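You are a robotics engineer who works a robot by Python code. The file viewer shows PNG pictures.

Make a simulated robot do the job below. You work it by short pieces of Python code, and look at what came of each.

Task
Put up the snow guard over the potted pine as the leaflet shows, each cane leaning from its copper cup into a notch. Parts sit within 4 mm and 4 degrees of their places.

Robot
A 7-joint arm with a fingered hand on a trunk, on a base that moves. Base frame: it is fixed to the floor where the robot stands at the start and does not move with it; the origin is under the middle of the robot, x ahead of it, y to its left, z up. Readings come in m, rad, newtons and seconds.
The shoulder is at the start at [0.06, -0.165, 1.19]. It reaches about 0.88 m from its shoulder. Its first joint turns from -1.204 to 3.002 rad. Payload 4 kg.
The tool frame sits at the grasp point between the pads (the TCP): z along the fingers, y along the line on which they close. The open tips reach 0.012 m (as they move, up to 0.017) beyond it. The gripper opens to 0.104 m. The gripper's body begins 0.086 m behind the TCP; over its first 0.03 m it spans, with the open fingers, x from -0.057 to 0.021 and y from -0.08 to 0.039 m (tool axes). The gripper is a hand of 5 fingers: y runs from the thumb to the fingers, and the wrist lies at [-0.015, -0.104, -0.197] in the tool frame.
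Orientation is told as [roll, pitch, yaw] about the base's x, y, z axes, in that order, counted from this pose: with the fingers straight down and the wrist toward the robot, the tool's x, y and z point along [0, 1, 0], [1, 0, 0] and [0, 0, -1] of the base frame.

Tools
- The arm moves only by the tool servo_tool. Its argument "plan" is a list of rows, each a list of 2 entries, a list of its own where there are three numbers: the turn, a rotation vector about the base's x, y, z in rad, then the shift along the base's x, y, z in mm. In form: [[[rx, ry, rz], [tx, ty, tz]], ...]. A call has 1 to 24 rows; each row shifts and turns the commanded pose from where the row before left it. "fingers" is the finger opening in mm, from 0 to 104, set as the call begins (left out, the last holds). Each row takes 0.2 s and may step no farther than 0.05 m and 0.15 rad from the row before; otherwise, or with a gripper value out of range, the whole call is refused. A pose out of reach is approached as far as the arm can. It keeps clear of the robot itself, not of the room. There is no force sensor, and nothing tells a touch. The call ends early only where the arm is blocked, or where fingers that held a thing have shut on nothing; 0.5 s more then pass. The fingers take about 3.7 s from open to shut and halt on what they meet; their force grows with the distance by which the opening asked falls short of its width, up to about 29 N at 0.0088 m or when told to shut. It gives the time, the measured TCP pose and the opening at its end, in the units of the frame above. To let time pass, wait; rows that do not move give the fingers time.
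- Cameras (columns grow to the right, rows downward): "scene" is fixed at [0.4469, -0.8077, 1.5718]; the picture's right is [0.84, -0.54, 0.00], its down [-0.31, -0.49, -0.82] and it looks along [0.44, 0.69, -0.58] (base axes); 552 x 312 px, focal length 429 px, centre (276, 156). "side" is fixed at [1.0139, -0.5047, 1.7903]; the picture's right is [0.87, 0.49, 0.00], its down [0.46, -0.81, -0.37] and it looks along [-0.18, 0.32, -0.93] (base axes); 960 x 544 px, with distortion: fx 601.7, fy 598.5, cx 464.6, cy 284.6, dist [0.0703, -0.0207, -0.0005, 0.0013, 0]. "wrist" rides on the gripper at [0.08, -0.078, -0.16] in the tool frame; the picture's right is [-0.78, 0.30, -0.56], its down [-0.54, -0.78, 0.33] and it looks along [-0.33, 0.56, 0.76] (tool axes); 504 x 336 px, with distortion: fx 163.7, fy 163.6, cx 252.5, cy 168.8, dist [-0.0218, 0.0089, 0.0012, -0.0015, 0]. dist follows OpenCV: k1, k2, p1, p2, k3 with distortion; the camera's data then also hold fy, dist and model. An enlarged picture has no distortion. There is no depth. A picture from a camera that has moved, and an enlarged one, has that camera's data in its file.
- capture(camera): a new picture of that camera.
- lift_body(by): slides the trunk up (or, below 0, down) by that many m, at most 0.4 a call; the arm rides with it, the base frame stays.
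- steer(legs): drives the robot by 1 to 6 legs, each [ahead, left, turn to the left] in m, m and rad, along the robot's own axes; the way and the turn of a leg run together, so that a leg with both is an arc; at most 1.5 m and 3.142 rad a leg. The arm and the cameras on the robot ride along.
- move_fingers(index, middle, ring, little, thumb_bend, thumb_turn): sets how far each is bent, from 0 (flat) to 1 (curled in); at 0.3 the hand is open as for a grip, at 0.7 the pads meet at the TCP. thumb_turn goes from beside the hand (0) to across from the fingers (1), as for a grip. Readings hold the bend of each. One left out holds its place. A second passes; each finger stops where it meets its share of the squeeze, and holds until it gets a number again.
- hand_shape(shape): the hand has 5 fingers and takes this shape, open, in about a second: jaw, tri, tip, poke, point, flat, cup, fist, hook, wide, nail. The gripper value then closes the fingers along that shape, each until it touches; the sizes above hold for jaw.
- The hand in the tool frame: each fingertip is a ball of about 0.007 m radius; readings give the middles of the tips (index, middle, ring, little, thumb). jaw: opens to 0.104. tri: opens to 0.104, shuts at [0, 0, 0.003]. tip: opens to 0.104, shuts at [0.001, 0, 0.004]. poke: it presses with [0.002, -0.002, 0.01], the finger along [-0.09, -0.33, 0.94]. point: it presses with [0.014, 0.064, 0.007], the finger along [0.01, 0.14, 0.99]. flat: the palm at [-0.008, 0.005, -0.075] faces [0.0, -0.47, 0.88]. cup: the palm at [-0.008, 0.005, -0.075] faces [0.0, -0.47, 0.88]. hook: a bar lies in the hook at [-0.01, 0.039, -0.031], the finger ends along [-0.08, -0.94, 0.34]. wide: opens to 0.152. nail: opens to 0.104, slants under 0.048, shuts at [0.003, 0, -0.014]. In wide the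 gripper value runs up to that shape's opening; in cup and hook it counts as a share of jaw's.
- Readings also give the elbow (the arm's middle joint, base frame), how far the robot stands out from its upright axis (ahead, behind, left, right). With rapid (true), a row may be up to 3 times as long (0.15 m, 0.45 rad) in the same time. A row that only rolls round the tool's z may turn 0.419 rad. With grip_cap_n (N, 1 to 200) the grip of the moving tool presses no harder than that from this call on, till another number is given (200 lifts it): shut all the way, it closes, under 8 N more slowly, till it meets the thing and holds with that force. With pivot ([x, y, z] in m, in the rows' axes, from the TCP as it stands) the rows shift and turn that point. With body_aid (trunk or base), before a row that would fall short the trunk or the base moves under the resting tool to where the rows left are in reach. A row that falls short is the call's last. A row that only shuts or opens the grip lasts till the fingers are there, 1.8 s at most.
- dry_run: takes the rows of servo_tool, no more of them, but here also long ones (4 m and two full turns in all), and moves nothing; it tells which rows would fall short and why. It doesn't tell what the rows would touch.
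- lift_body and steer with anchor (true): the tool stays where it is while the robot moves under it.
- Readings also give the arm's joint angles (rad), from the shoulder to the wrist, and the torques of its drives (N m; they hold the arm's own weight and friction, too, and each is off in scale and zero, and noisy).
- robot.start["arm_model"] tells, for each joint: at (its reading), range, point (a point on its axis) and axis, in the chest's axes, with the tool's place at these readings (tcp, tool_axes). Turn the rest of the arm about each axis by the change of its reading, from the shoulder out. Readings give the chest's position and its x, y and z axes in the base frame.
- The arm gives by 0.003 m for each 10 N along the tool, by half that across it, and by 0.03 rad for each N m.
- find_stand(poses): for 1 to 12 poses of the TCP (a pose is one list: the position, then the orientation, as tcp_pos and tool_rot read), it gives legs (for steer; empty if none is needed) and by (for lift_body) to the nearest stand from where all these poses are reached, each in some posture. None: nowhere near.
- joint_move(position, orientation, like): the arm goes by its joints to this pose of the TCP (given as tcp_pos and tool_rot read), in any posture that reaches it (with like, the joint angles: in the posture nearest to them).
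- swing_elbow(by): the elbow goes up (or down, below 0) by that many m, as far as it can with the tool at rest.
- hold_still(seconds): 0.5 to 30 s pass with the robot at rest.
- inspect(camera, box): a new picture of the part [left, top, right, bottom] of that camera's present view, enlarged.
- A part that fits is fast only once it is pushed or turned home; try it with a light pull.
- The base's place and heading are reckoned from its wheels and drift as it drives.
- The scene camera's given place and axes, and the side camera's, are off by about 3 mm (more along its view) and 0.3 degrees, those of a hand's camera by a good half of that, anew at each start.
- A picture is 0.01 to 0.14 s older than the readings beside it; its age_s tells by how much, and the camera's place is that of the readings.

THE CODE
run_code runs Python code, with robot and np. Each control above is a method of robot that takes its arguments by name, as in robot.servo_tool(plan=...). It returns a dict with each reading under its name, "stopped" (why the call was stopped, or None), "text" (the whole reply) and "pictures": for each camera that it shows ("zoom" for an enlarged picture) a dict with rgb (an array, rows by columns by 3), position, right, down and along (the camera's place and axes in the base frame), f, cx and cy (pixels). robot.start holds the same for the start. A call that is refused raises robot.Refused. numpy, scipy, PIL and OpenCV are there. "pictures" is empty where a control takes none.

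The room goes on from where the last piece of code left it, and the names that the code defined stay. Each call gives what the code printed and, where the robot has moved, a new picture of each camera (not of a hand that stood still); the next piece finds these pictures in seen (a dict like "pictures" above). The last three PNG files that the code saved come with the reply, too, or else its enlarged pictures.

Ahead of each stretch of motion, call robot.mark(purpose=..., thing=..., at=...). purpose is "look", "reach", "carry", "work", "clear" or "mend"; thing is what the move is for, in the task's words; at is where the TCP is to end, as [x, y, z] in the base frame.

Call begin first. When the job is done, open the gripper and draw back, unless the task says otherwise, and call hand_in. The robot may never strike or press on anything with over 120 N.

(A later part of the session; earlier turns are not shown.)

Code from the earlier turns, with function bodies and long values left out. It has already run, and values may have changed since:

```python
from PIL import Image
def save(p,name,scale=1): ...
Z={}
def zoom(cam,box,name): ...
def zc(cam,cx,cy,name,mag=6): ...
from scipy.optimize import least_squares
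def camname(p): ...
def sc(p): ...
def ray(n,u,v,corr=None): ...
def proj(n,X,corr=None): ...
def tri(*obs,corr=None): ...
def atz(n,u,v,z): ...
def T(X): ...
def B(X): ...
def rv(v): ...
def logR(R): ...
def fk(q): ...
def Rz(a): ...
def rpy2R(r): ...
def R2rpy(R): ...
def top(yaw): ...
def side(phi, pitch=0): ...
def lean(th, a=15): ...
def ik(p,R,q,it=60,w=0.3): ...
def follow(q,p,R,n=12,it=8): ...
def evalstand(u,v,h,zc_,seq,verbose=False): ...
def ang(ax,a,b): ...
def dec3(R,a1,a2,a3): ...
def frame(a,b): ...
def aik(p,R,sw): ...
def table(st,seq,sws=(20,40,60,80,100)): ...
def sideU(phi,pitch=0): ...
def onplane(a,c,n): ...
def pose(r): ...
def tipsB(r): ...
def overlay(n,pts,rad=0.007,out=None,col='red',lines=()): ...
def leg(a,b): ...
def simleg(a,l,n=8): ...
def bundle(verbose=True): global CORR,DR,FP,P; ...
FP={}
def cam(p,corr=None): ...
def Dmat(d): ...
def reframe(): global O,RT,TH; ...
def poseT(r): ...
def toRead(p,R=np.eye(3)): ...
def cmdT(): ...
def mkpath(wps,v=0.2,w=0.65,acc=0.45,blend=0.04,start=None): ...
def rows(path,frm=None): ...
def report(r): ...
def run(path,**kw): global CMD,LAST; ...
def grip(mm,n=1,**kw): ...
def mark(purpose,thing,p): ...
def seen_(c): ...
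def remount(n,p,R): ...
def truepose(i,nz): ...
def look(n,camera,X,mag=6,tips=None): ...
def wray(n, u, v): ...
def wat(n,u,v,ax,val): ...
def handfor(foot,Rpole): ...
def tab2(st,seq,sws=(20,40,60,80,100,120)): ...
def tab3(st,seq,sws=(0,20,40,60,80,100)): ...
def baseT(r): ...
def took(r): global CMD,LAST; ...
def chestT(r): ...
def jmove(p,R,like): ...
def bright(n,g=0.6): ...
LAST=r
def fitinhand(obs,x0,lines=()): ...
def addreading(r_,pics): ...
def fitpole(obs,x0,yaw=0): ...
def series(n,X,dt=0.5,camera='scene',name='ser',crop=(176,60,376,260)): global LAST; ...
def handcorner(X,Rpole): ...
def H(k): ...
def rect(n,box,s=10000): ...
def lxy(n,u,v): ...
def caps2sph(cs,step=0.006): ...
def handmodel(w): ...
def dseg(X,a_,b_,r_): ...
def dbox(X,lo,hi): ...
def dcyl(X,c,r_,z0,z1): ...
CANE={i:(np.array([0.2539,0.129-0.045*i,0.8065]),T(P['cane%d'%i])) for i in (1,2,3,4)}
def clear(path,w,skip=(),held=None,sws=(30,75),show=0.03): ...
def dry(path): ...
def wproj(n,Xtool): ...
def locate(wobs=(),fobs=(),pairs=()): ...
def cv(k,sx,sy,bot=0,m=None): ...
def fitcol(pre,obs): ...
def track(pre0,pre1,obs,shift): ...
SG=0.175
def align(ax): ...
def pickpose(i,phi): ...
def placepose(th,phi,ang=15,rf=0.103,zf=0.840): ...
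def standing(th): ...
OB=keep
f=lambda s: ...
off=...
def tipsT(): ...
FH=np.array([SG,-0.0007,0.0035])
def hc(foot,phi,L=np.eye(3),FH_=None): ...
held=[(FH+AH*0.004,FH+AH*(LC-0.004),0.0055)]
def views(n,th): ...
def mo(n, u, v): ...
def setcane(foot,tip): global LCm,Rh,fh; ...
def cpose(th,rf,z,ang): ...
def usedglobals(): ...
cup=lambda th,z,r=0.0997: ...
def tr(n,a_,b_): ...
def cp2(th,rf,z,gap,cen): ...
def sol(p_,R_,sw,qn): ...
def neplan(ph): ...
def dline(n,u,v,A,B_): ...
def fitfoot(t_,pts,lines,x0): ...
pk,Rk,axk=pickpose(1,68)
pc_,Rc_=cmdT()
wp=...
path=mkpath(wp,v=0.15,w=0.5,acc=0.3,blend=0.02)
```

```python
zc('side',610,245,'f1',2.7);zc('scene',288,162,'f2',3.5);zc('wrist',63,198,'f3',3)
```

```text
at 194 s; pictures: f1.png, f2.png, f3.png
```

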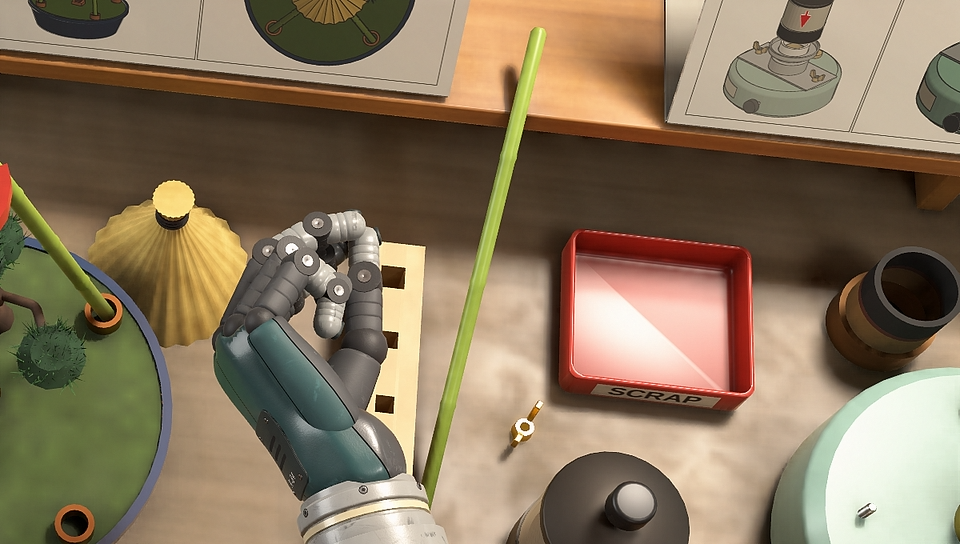

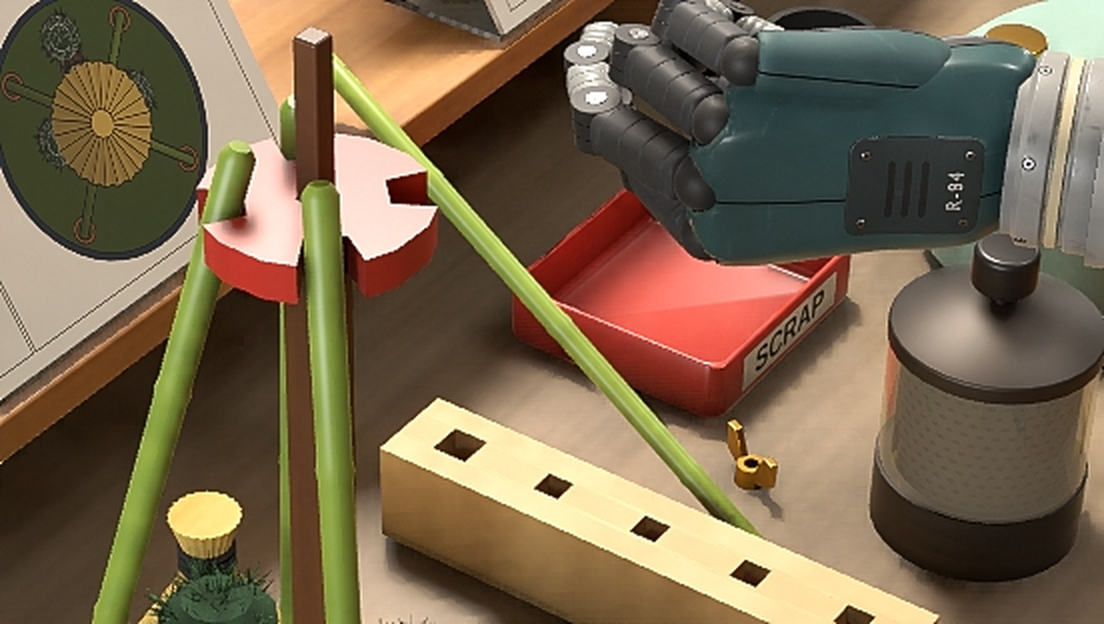

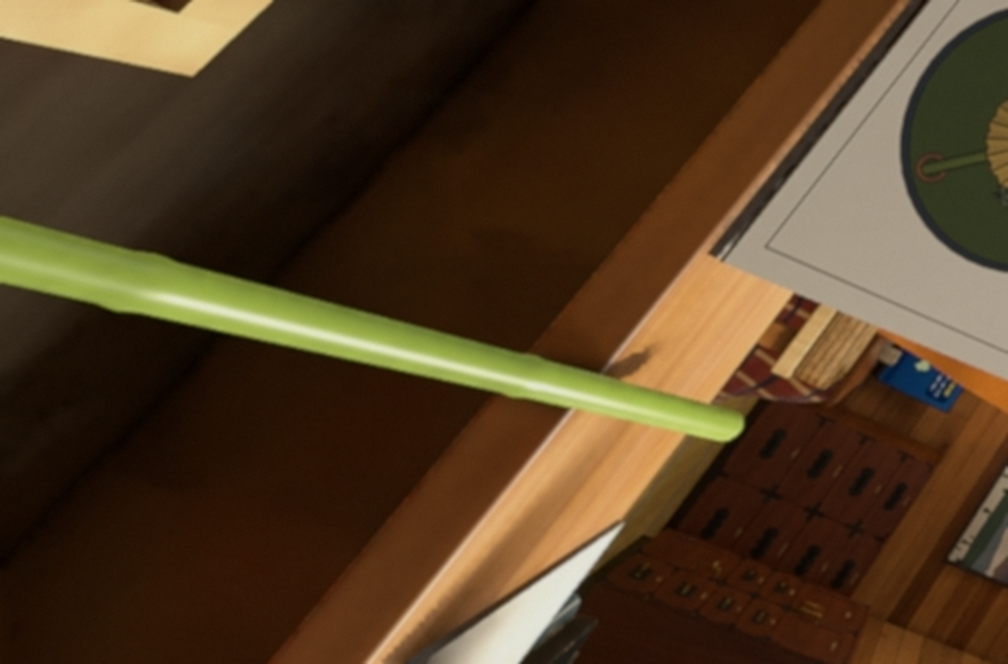

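```python
def res(x):
    A,B_=x[:3],x[3:]
    o_=[(np.linalg.norm(A-B_)-0.32)/0.0003,(A[2]-0.7848)/0.002]
    o_.extend((proj('f1',B(B_))-[538.5,30])/np.array([1,2]))
    for n,u,v in [('f1',430.5,482),('f1',478,285),('f2',346,78),('f2',730,517),('f2',559,326)]: o_.append(dline(n,u,v,A,B_))
    return o_
s_=least_squares(res,[0.285,-0.04,0.785,0.305,0.25,0.92],x_scale=.001);print(s_.x,s_.fun.round(1))
FA,FB=s_.x[:3],s_.x[3:];axf=(FB-FA)/np.linalg.norm(FB-FA);print(axf,np.degrees(np.arcsin(axf[2])))
G_=FA+axf*0.171;print(G_)
look('f4','side',G_,6);look('f5','scene',G_,6)
for n_ in ('f4','f5'): overlay(n_,B(np.array([G_,FA+axf*0.16])),rad=0.005,lines=[(B(FA),B(FB))])
```

```text
[ 0.2877 -0.0243  0.7819  0.3169  0.2501  0.9439] [-0.1 -1.5  0.4 -0.3 -0.3 -0.5 -1.1 -0.6  2.1]
[0.0914 0.8575 0.5063] 30.418212761505547
[0.3033 0.1224 0.8684]
at 194 s; pictures: f4.png, f5.png
```

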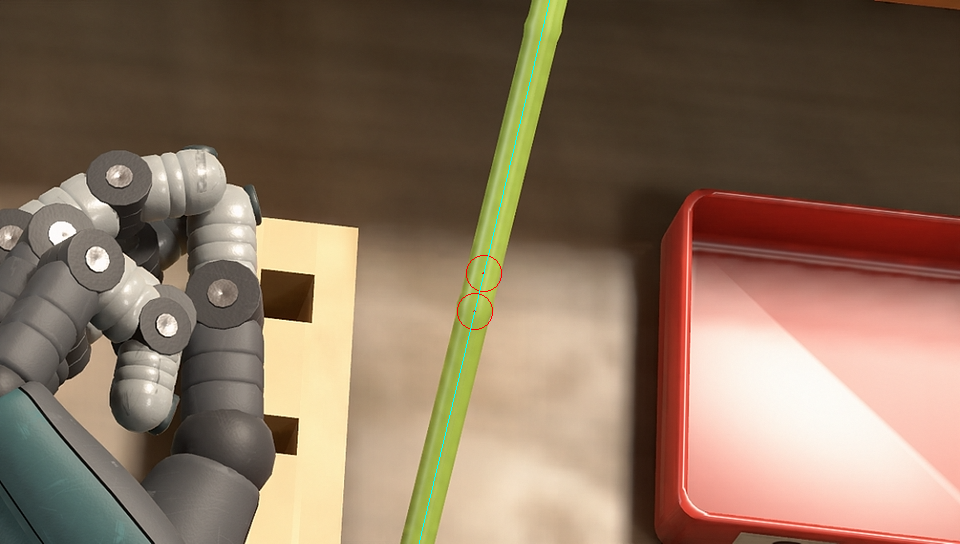

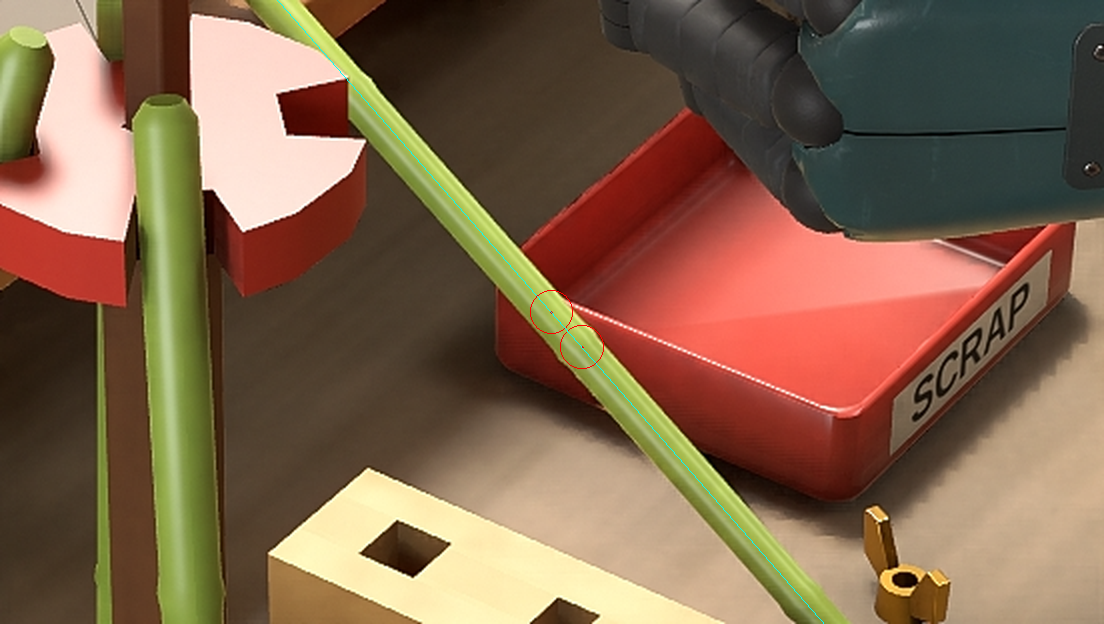

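```python
off=np.array([0.0006,0.003,0.0012])
OB['fallen']=lambda X:dseg(X,FA,FB,0.005)
CANE[1]=(FA,FB)
GP=np.array([0,-0.002,0.0012])
def fpose(ph):
    R_=align(axf)@sideU(ph);return FA+axf*SG-R_@GP,R_
for ph in (55,65,75,85):
    p_,R_=fpose(ph);print(ph,R_[:,2],end=' ');clear([(p_-R_[:,2]*s_,R_) for s_ in (0,.02,.04,.07)],26,show=0.06)
pk,Rk=fpose(72)
path=mkpath([(pk-Rk[:,2]*0.085-off,Rk),(pk-Rk[:,2]*0.014-off,Rk,0.06)],v=0.15,w=0.55,blend=0.03)
clear(path,26,show=0.06);dry(path)
```

```text
55 [ 0.5278  0.3895 -0.7548] clear: fallen 6mm(thumb@0), rack 23mm(finger@0), shelf 40mm(curled@0), leaflet 46mm(curled@0) | rows 4
65 [ 0.3731  0.4419 -0.8158] clear: fallen 6mm(thumb@0), rack 25mm(finger@0), shelf 43mm(curled@0), leaflet 49mm(curled@0), chimney 53mm(cam@0) | rows 4
75 [ 0.2072  0.4809 -0.8519] clear: fallen 6mm(thumb@0), rack 27mm(finger@0), chimney 43mm(cam@0), shelf 47mm(curled@0), leaflet 53mm(curled@0) | rows 4
85 [ 0.0349  0.5054 -0.8622] clear: fallen 6mm(thumb@0), rack 30mm(finger@0), chimney 32mm(cam@0), shelf 50mm(curled@0), leaflet 57mm(curled@0) | rows 4
clear: fallen 9mm(thumb@16), rack 36mm(finger@16), chimney 57mm(cam@16), shelf 57mm(curled@16) | rows 17
every row is in reach
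at 194 s; pictures: scene, wrist, side
```

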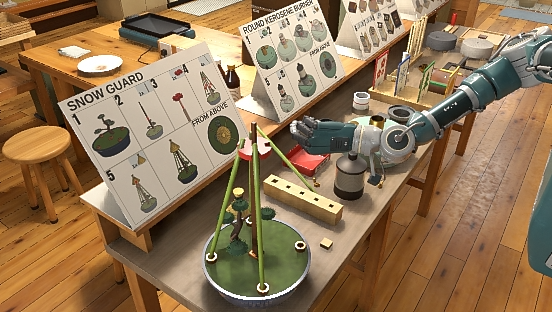

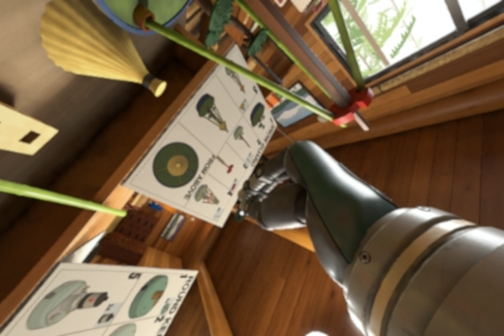

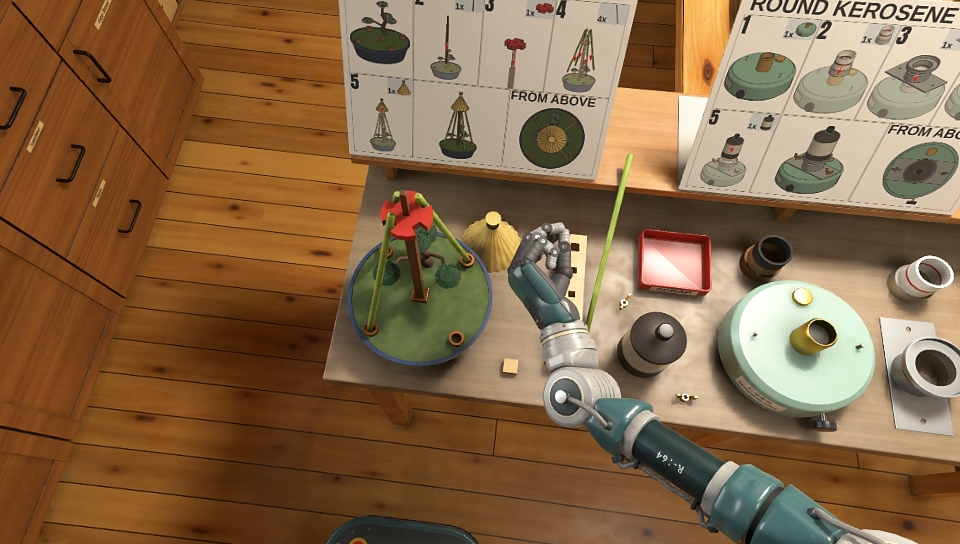

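```python
mark('mend','cane',pk);run(path,fingers=26)
G_=FA+axf*SG
look('k1','side',G_,6);look('k2','scene',G_,6);look('k3','wrist',G_,3)
for n_ in ('k1','k2'): overlay(n_,B(np.vstack([tipsT(),G_])),lines=[(B(FA),B(FB))])
```

```text
t 198.9 stopped None tcp [0.2981 0.1154 0.8816] err mm [ 0.8 -0.6 -0.1] deg [0.19 0.2  0.11] grip 0.0242 
 q [1.403, 0.682, -2.347, 0.934, -0.019, 0.379, 0.745] tq [17.59, 1.38, 6.12, -3.06, 0.33, -0.01, 0.15] trunk [-0.846, 0.064] 
 tips [[0.0091, 0.0202, 0.0037], [-0.0084, 0.0194, 0.0034], [-0.0249, -0.0057, -0.0561], [-0.0354, -0.0084, -0.0628], [-0.0006, -0.0209, 0.0031]]
at 199 s; pictures: scene, wrist, side, k3.png, k1.png, k2.png
```

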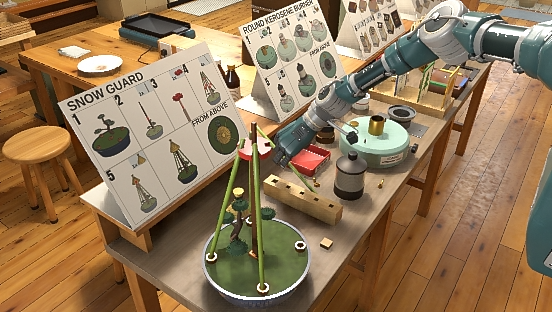

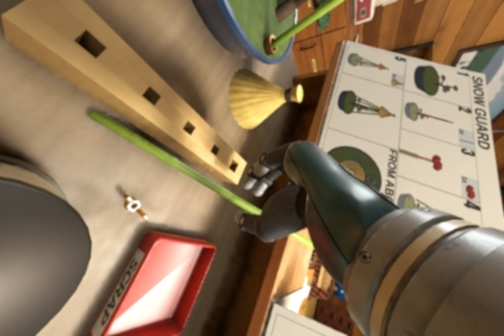

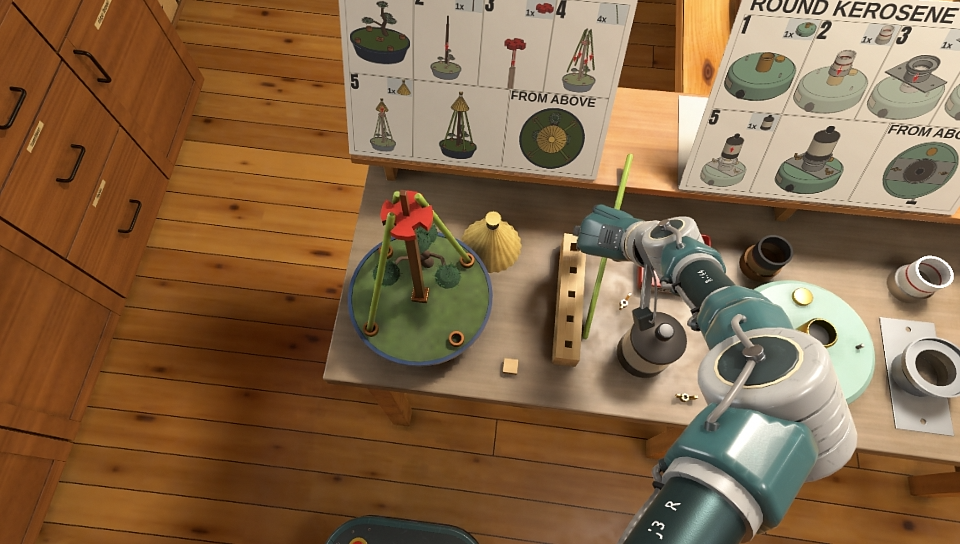

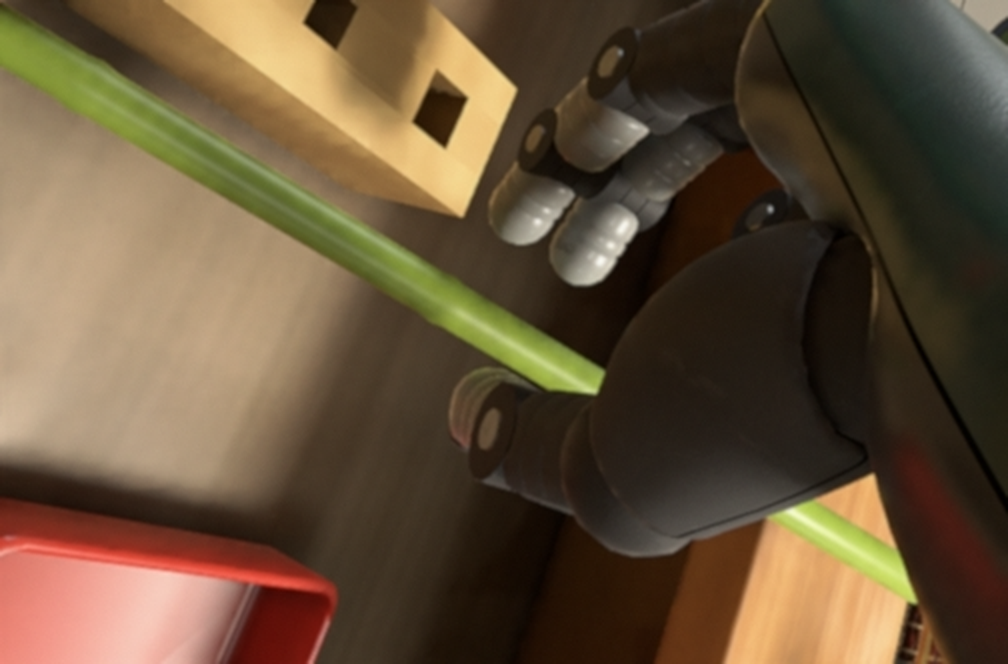

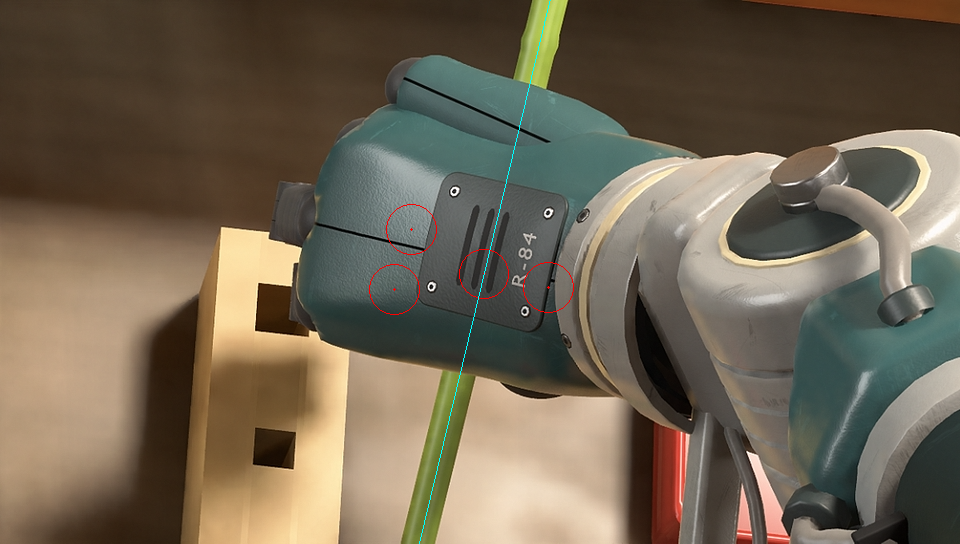

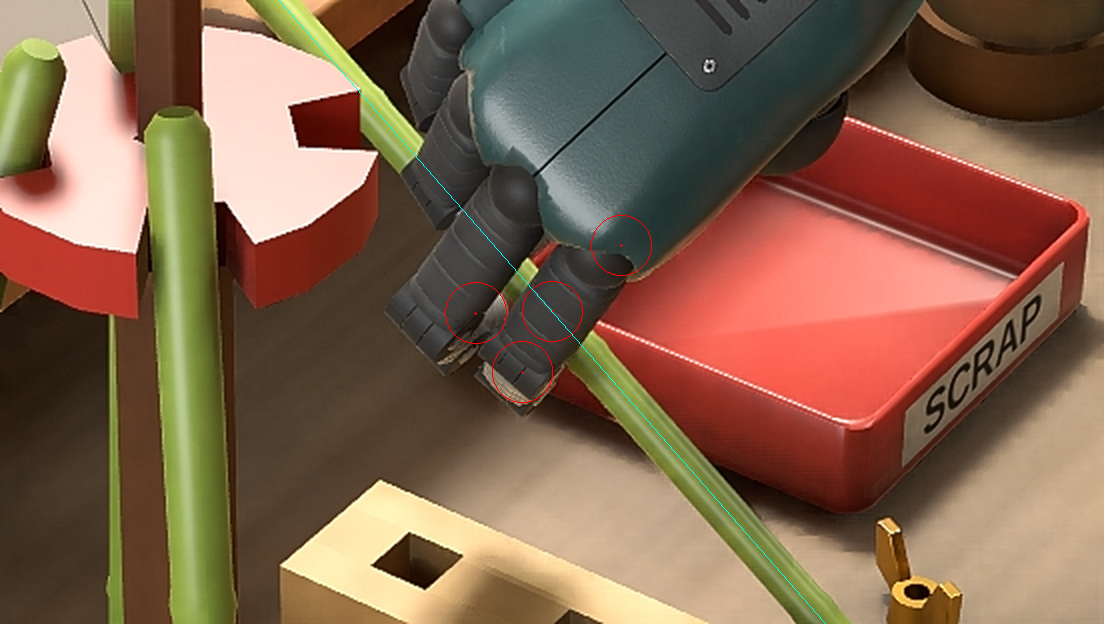

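```python
pc_,Rc_=cmdT()
look('k4','scene',pc_+Rc_@np.mean([FP[k] for k in ('s1','s2','s3','s4')],0),6)
for k,F_ in FP.items(): print(k,proj('k1',B(pc_+off+Rc_@F_)).round(0),proj('k4',B(pc_+off+Rc_@F_)).round(0))
look('k5','wrist',FA+[-0.02,0,0.02],3.2);look('k6','side',FA,6)
```

```text
ij [280. 305.] [336. 719.]
r1 [579. 210.] [603. 150.]
r2 [683. 149.] [588.  76.]
r3 [645. 400.] [784. 280.]
s1 [522. 305.] [633. 294.]
s2 [545. 207.] [557. 211.]
s3 [428. 281.] [526. 393.]
s4 [451. 186.] [451. 309.]
tj [652. 353.] [597. 496.]
tj8 [539. 323.] [496. 567.]
at 199 s; pictures: k4.png, k5.png, k6.png
```

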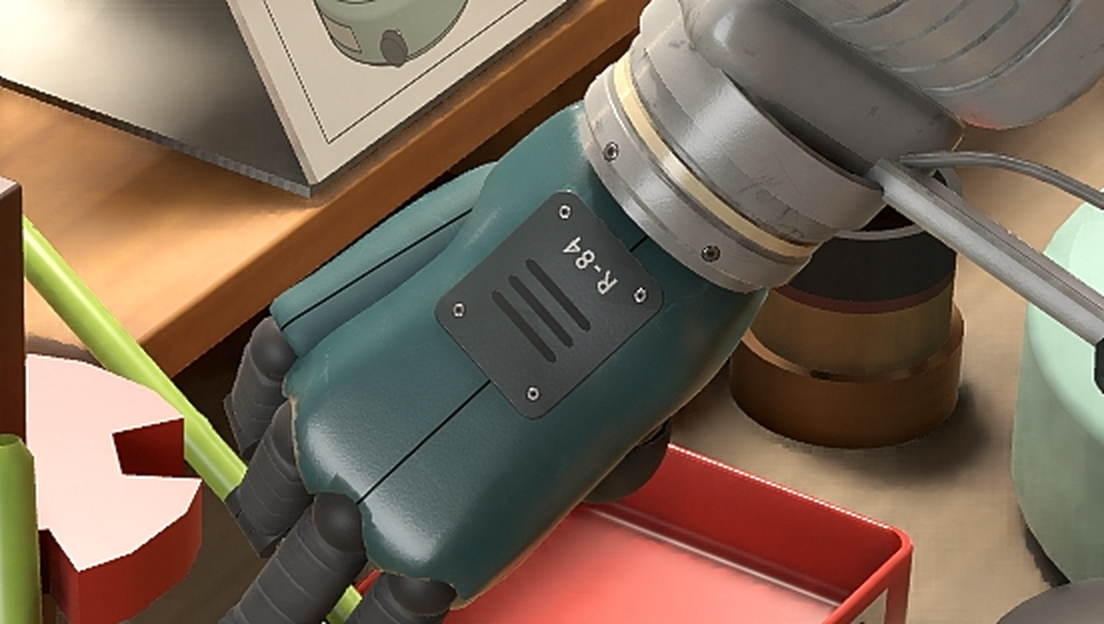

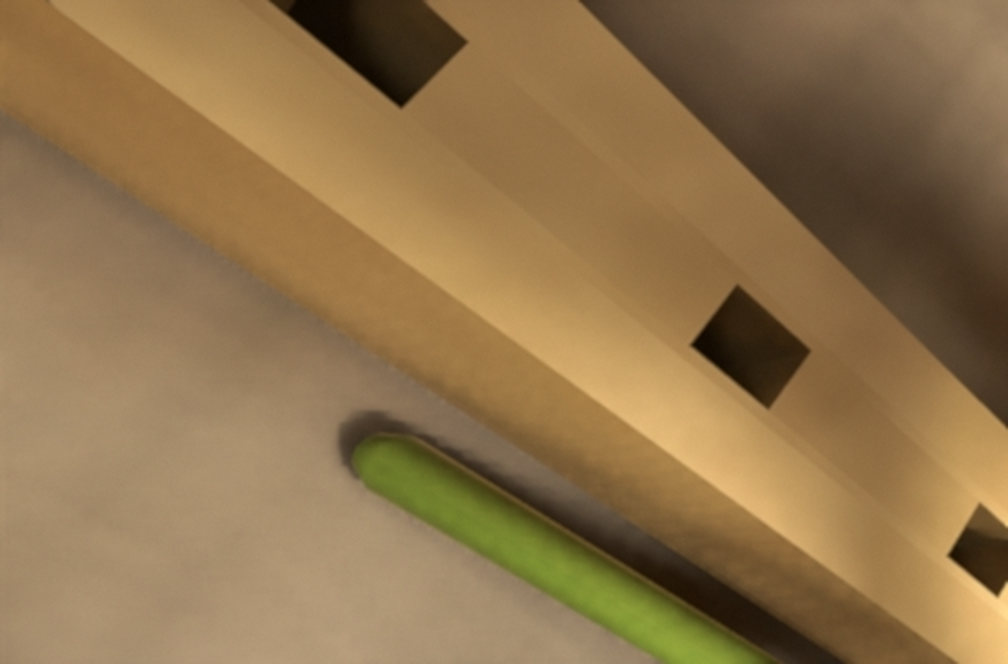

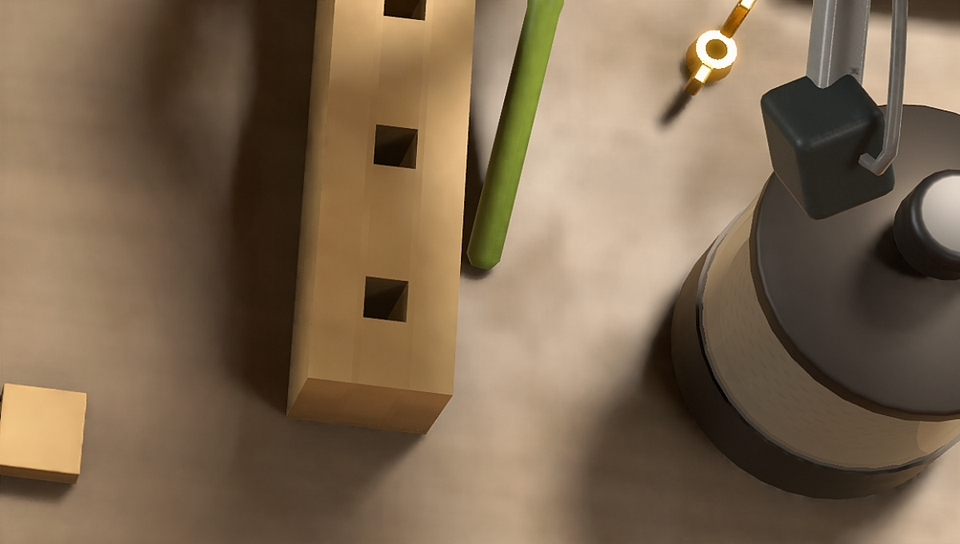

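```python
from scipy.ndimage import map_coordinates,gaussian_filter1d
def mid(n,u,v,dirn,hw):
    """centre of a cane across direction dirn, by its two strongest edges near +-hw"""
    s=sc(Z[n]);im=np.asarray(Z[n]['rgb']).astype(float);d=np.array(dirn,float);d/=np.linalg.norm(d);nn=np.array([-d[1],d[0]])
    ts=np.arange(-hw*1.7,hw*1.7,0.25);pr=0
    for al in np.arange(-8,9,2):
        q=(np.array([u,v])+al*d+ts[:,None]*nn)/s-0.5*(1-1/s)*0
        pr=pr+np.stack([map_coordinates(im[...,c],[q[:,1],q[:,0]],order=1,mode='nearest') for c in range(3)],1)
    g=np.linalg.norm(gaussian_filter1d(pr,4,axis=0,order=1),axis=1)
    a_=ts[np.argmax(g*(np.abs(ts+hw)<hw*0.45))];b_=ts[np.argmax(g*(np.abs(ts-hw)<hw*0.45))];c=np.array([u,v])+nn*(a_+b_)/2;print(n,c.round(1),b_-a_,end=' | ');return (n,c[0],c[1])
LW=[mid('k3',40,64,(1,.61),27),mid('k3',300,222,(1,.61),24),mid('k3',500,338,(1,.61),21),mid('k3',850,545,(1,.61),16),mid('k5',450,502,(1,.61),30),mid('k5',640,616,(1,.61),32)]
LF=[mid('f4',430,500,(-.22,1),17),mid('f4',515,140,(-.22,1),18),mid('k6',500,190,(-.22,1),16),mid('f5',700,480,(.87,1),20),mid('f5',450,195,(.87,1),21),mid('k4',80,312,(.87,1),21)]
scr={'k1':{'s1':(525,311),'s2':(548.5,213),'s3':(431.5,287),'s4':(454.5,191),'r1':(583.5,216)},'k4':{'s1':(641,294),'s2':(565,212),'s3':(532.5,394),'s4':(459,309.5),'r1':(611,151)}}
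WO=[([0.2539,-0.006,0.8263],('k5',751,347)),([0.2342,0.1547,0.8263],('k3',517,88)),([0.274,0.1547,0.8263],('k3',463,217))]
def res(x):
    p=pc_+x[:3];R=rv(x[3:6])@Rc_;A,B_=x[6:9],x[9:]
    o_=[(np.linalg.norm(A-B_)-0.32)/0.0003,(A[2]-0.7845)/0.002]
    o_.extend((proj('f1',B(B_))-[538.5,30])/np.array([1,2]));o_.extend((proj('k6',B(A))-[483,262])/np.array([1.5,3]))
    for n,u,v in LF: o_.append(dline(n,u,v,A,B_))
    for n,u,v in LW:
        a2,b2=wproj(n,(A-p)@R),wproj(n,((A+B_)/2-p)@R);d2=(b2-a2)/np.linalg.norm(b2-a2);o_.append(((u-a2[0])*d2[1]-(v-a2[1])*d2[0])/1.5)
    for X,(n,u,v) in WO: o_.extend((wproj(n,(np.array(X)-p)@R)-[u,v])/3)
    for n in scr:
        for k,uv in scr[n].items(): o_.extend((proj(n,B(p+R@FP[k]))-uv)/2)
    return np.r_[o_,x[:3]/0.004,x[3:6]/0.005]
s_=least_squares(res,np.r_[np.zeros(6),FA,FB],x_scale=.001);print();print(s_.x,s_.fun.round(1))
off=s_.x[:3].copy();oR=rv(s_.x[3:6]);FA,FB=s_.x[6:9].copy(),s_.x[9:].copy();axf=(FB-FA)/np.linalg.norm(FB-FA)
print('cane in tool',(FA+axf*SG-pc_-off)@(oR@Rc_),axf@(oR@Rc_))
```

```text
k3 [43.1 58.9] 55.75 | k3 [300.9 220.6] 37.75 | k3 [501.9 334.9] 46.25 | k3 [850.6 544.1] 39.25 | k5 [452.3 498.2] 68.5 | k5 [642.1 612.6] 64.75 | f4 [427.5 499.4] 33.5 | f4 [515.1 140. ] 34.0 | k6 [498.9 189.7] 34.75 | f5 [698.1 481.6] 41.0 | f5 [446.4 198.2] 41.0 | k4 [ 78.3 313.5] 32.0 | 
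[ 0.0014  0.0018  0.0014  0.0022 -0.0003  0.0007  0.2867 -0.0239  0.7854  0.3179  0.254   0.9408] [-0.5  0.5  0.9 -1.4 -1.1  1.   0.3 -0.2  0.7  0.3 -1.4  0.7  0.6 -3.2  0.5  0.8  0.6  0.4 -0.5 -0.5  0.6  1.   0.5  0.5 -0.   0.1 -0.2  0.1  0.  -0.1  0.
  0.2 -0.4 -0.2 -0.2  0.2 -0.1 -0.3  0.7 -0.5  0.1 -0.  -0.  -0.1  0.4  0.4  0.3  0.4 -0.1  0.1]
cane in tool [-0.0029 -0.0005  0.0169] [-0.9996 -0.0003  0.0266]
at 199 s; pictures: none, as the robot has not moved
```

```python
del LW[1];del LF[5]
s_=least_squares(res,s_.x,x_scale=.001);print(s_.x,s_.fun.round(1))
off=s_.x[:3].copy();oR=rv(s_.x[3:6]);FA,FB=s_.x[6:9].copy(),s_.x[9:].copy();axf=(FB-FA)/np.linalg.norm(FB-FA)
print('cane in tool',(FA+axf*SG-pc_-off)@(oR@Rc_),axf@(oR@Rc_))
GP=np.array([0,-0.0015,0.0012])
pk,Rk=fpose(72);print('step in tool',(pk-off-pc_)@Rc_)
mark('mend','cane',pk)
run(mkpath([(pk-off,oR.T@Rk)],v=0.03))
zc('wrist',262,200,'g0',6)
grip(0,1,grip_cap_n=5)
zc('wrist',262,200,'g1',6);G_=FA+axf*SG
look('k1','side',G_,6);look('k2','scene',G_,6)
for n_ in ('k1','k2'): overlay(n_,B(np.vstack([G_])),lines=[(B(FA),B(FB))])
Image.fromarray(np.hstack([np.asarray(Z[n_]['rgb'])[:,60:400] for n_ in ('g0','g1')]).astype(np.uint8)).resize((1360,672),Image.BICUBIC).save('g01.png')
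```

```text
[ 0.0015  0.0018  0.0014  0.0022 -0.0011  0.0009  0.2867 -0.0236  0.7848  0.3177  0.2534  0.9417] [-0.5  0.2  0.9 -1.5 -1.2  0.9  0.2 -0.2  0.5  0.2 -0.3  0.1 -0.2 -0.1  0.3  0.  -0.2 -0.8  0.7  0.9  0.6  0.4 -0.   0.1 -0.2  0.   0.1 -0.   0.   0.2 -0.5
 -0.2 -0.2  0.2 -0.1 -0.3  0.7 -0.6  0.1 -0.  -0.  -0.1  0.4  0.4  0.3  0.4 -0.2  0.2]
cane in tool [-0.0028 -0.0004  0.0165] [-0.9998 -0.0016  0.0213]
step in tool [-0.0028  0.0011  0.0153]
t 199.9 stopped None tcp [0.3014 0.1259 0.87  ] err mm [ 1.   0.  -0.1] deg [ 0.36  0.08 -0.03] grip 0.0242 
 q [1.316, 0.644, -2.236, 0.791, -0.14, 0.461, 0.827] tq [18.29, 3.02, 5.32, -2.69, 0.37, -0.12, 0.04] trunk [-0.846, 0.064] 
 tips [[0.0091, 0.0202, 0.0037], [-0.0084, 0.0194, 0.0034], [-0.0249, -0.0057, -0.0561], [-0.0354, -0.0084, -0.0628], [-0.0006, -0.0209, 0.0031]]
t 201.4 stopped None tcp [0.3016 0.1258 0.8701] err mm [ 1.2 -0.2  0. ] deg [ 0.47  0.06 -0.01] grip 0.0049 
 q [1.316, 0.646, -2.238, 0.794, -0.14, 0.459, 0.826] tq [18.12, 2.9, 5.37, -3.03, 0.32, -0.06, 0.13] trunk [-0.846, 0.064] 
 tips [[0.0079, 0.0066, 0.003], [-0.0091, 0.0064, 0.0028], [-0.0253, -0.0074, -0.0595], [-0.036, -0.0075, -0.0648], [0.0015, -0.0039, 0.001]]
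at 201 s; pictures: scene, wrist, side, k1.png, k2.png, g01.png
```

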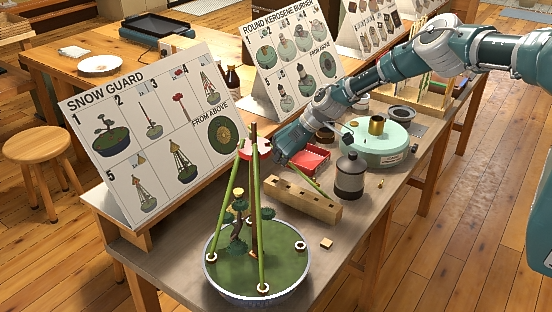

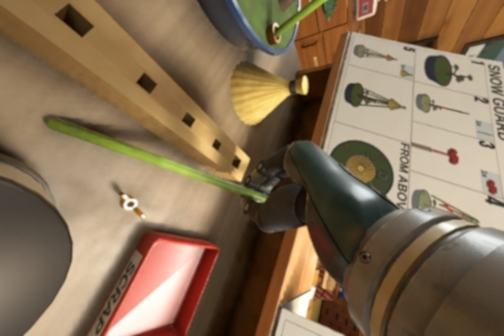

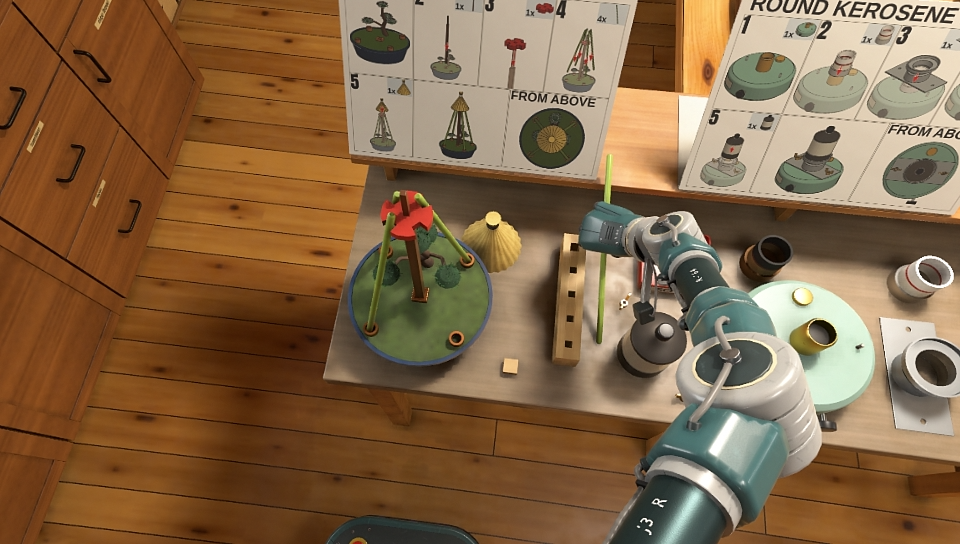

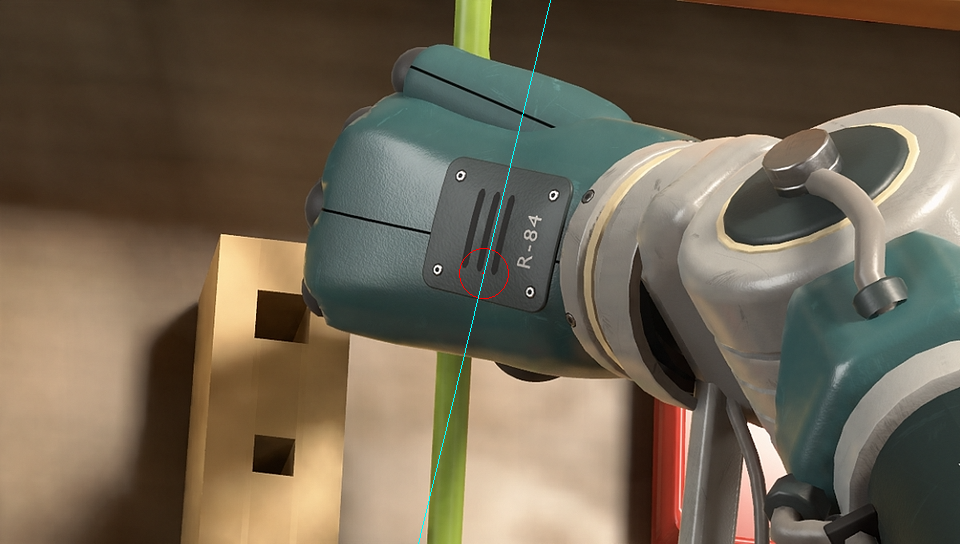

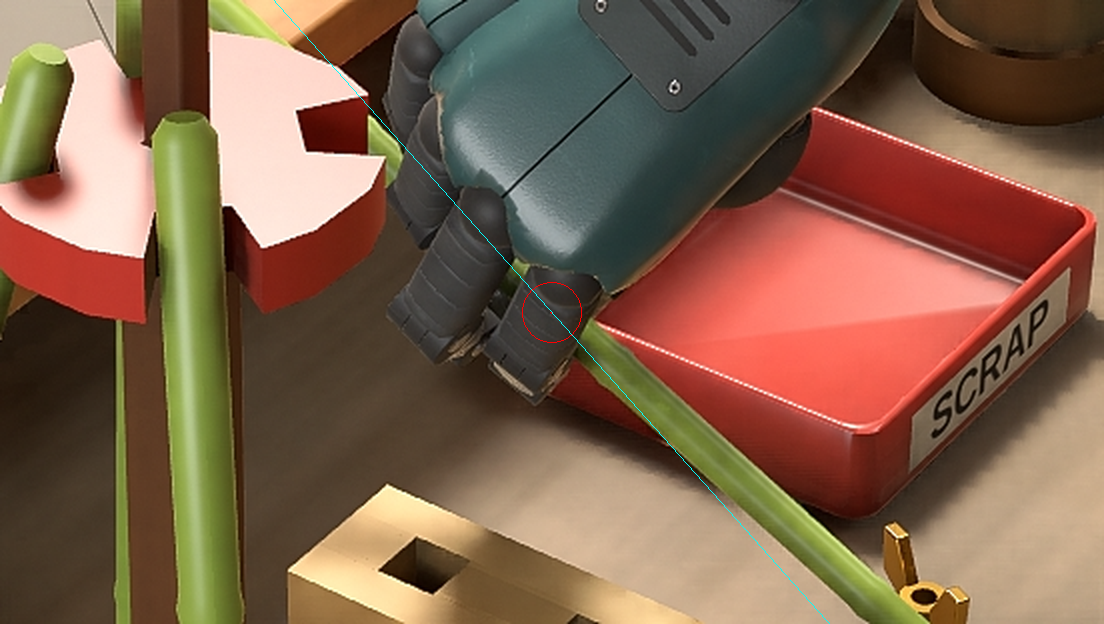

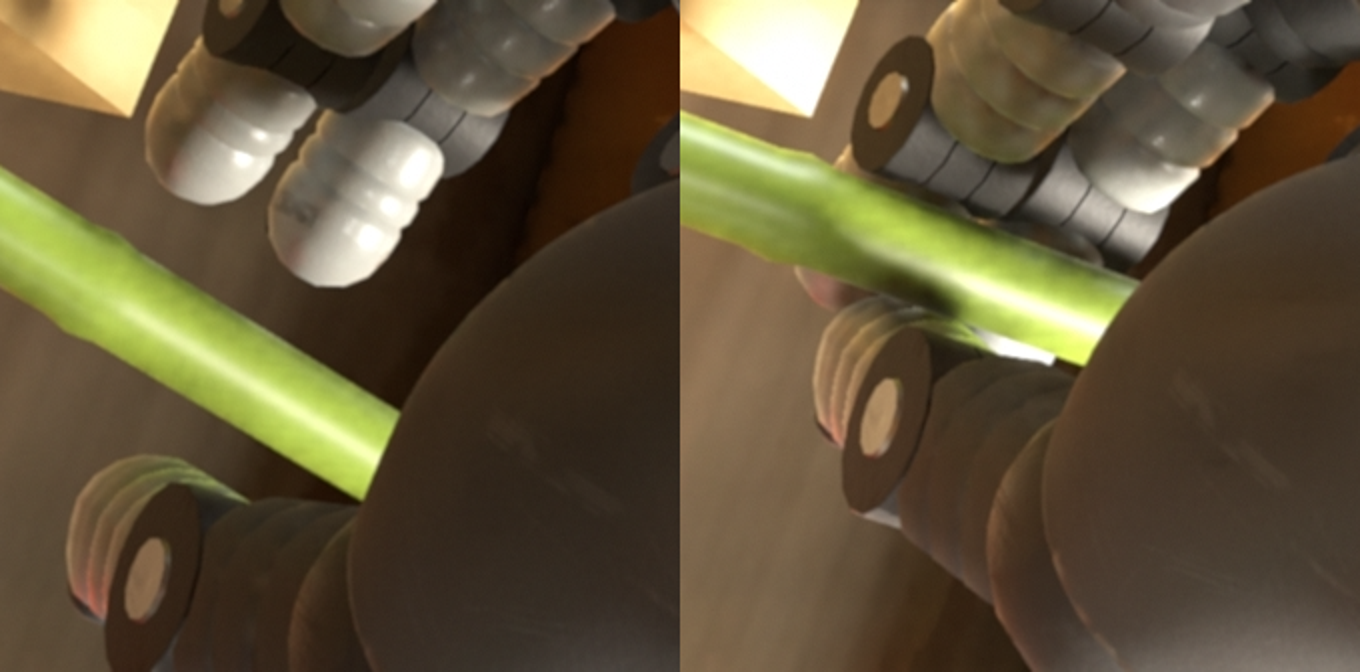

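```python
zc('side',608,185,'h1',6);zc('side',601,305,'h2',6);zc('scene',288,165,'h3',3.2)
```

```text
at 201 s; pictures: h1.png, h2.png, h3.png
```

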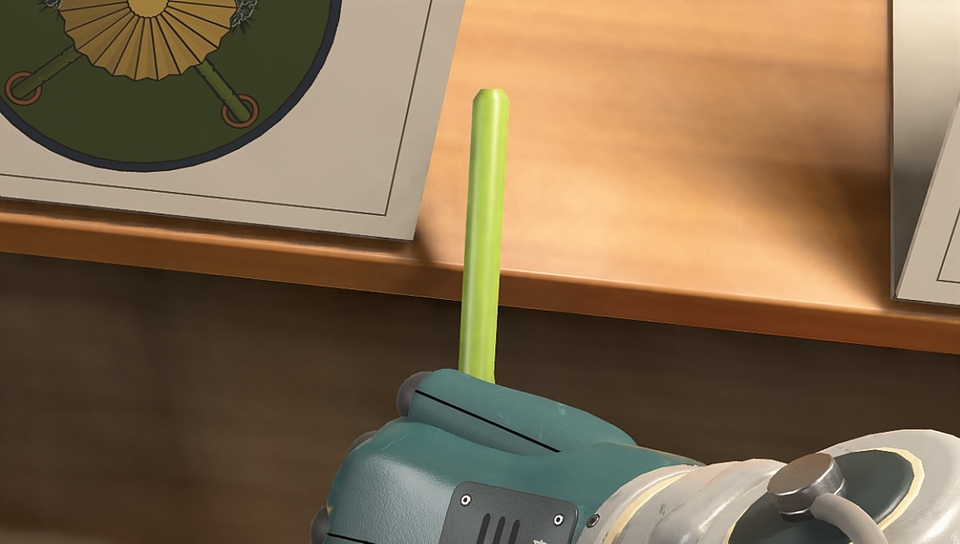

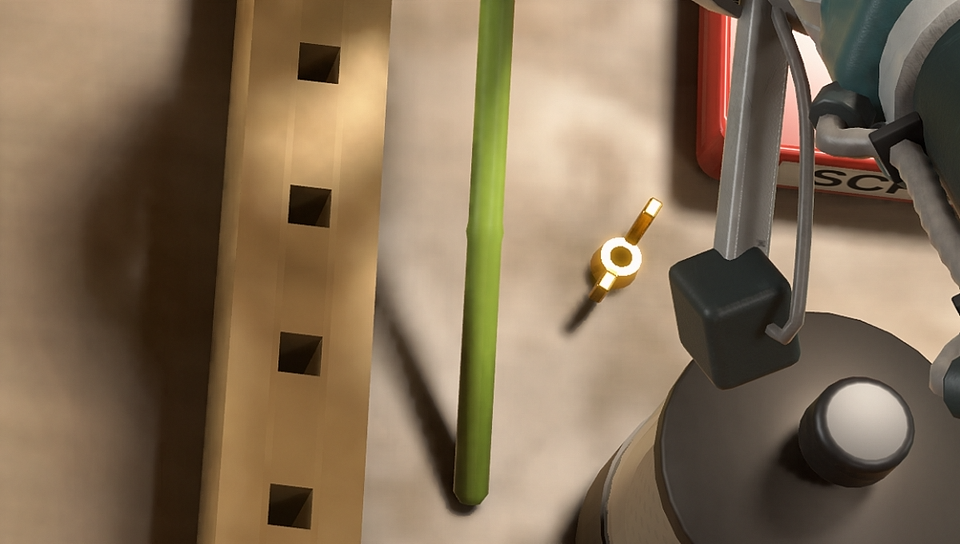

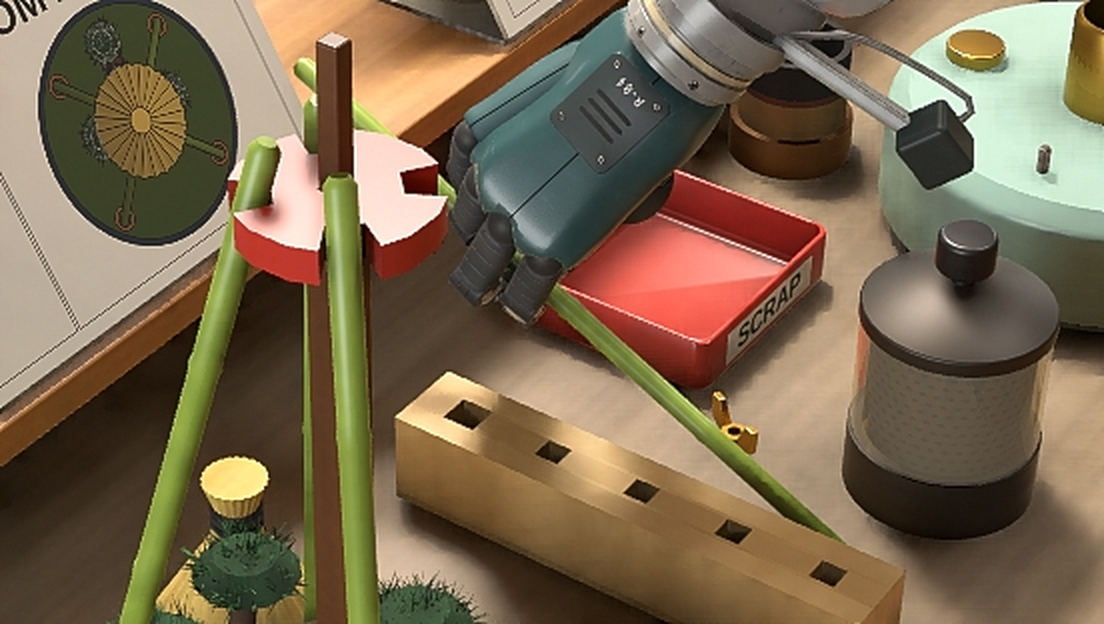

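```python
def fitcane(ends,lines,A0,B0,zf=0.7848):
    def res(x):
        A,B_=x[:3],x[3:];o_=[(np.linalg.norm(A-B_)-0.32)/0.0003]
        if zf: o_.append((A[2]-zf)/0.002)
        for w_,(n,u,v) in ends: o_.extend((proj(n,B((A,B_)[w_]))-[u,v])/2)
        for n,u,v in lines: o_.append(dline(n,u,v,A,B_))
        return o_
    s=least_squares(res,np.r_[A0,B0],x_scale=.001);print(s.x,s.fun.round(1));return s.x[:3],s.x[3:]
def inhand(A,B_):
    c,C_=cmdT();C_=oR@C_;a_=(A-c-off)@C_;d=(B_-A)@C_;d/=np.linalg.norm(d);s=-a_[0]/d[0];print('cane at tool x=0:',a_+d*s,'axis',d,'from foot',round(s,4))
A1,B1=fitcane([(0,('h2',470.5,499)),(1,('h1',491,91)),(1,('h3',302,66))],[mid('h1',481,280,(-.05,1),18),mid('h2',494,80,(-.05,1),17),mid('h3',640,375,(1,.86),11),mid('h3',780,497,(1,.86),11)],FA,FB)
inhand(A1,B1)
print(LAST['text'])
```

```text
h1 [480.6 280. ] 36.5 | h2 [492.8  79.9] 34.25 | h3 [641.7 373. ] 22.25 | h3 [779.3 497.8] 21.5 | [ 0.3117 -0.0293  0.7835  0.2819  0.2399  0.9534] [-1.  -0.7 -0.   1.9 -0.1 -0.4 -1.8 -1.5  0.1  0.3 -0.4 -0.2]
cane at tool x=0: [ 0.      0.0046 -0.011 ] axis [-0.9807  0.1711 -0.0942] from foot 0.1817
time: 201.4
tcp_pos: [1.0159, 0.0039, 0.8701]
tool_rot: [-0.527, 0.173, -2.983]
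grip_width: 0.0049
shape: tri
bend: [0.7, 0.71, 0.97, 0.98, 0.74, 1.0]
fingertips: [[0.0079, 0.0066, 0.003], [-0.0091, 0.0064, 0.0028], [-0.0253, -0.0074, -0.0595], [-0.036, -0.0075, -0.0648], [0.0015, -0.0039, 0.001]]
joint angles: [1.316, 0.646, -2.238, 0.794, -0.14, 0.459, 0.826]
joint torques: [18.12, 2.9, 5.37, -3.03, 0.32, -0.06, 0.13]
elbow: [1.1796, -0.3096, 1.2654]
joints allow a turn about the tool's z of: [3.665, -0.524]
trunk travel left (down, up): [-0.846, 0.064]
robot x, y, heading: [0.968, -0.7438, 1.944]
stands out: [0.715, 0.24, 0.24, 0.438]
chest position: [0.971, -0.7402, 1.35]
chest axes: [[-0.3664, 0.9305, -0.0032], [-0.9305, -0.3664, 0.0031], [0.0018, 0.0041, 1.0]]
at 201 s; pictures: none, as the robot has not moved
```

```python
mark('mend','cane',cmdT()[0]);grip(24,1)
zc('wrist',262,200,'g0',6);zc('side',608,185,'h1',6);zc('side',601,305,'h2',6);zc('scene',288,165,'h3',3.2)
```

```text
t 202.4 stopped None tcp [0.3016 0.1258 0.8701] err mm [ 1.2 -0.2  0. ] deg [ 0.47  0.06 -0.01] grip 0.023 
 q [1.316, 0.646, -2.238, 0.794, -0.14, 0.459, 0.826] tq [18.1, 2.49, 5.28, -2.94, 0.3, -0.08, 0.1] trunk [-0.846, 0.064] 
 tips [[0.0091, 0.0194, 0.0042], [-0.008, 0.0185, 0.004], [-0.0248, -0.0066, -0.0553], [-0.0359, -0.008, -0.0618], [-0.0002, -0.0189, 0.0033]]
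at 202 s; pictures: scene, wrist, side, h1.png, h2.png, h3.png
```

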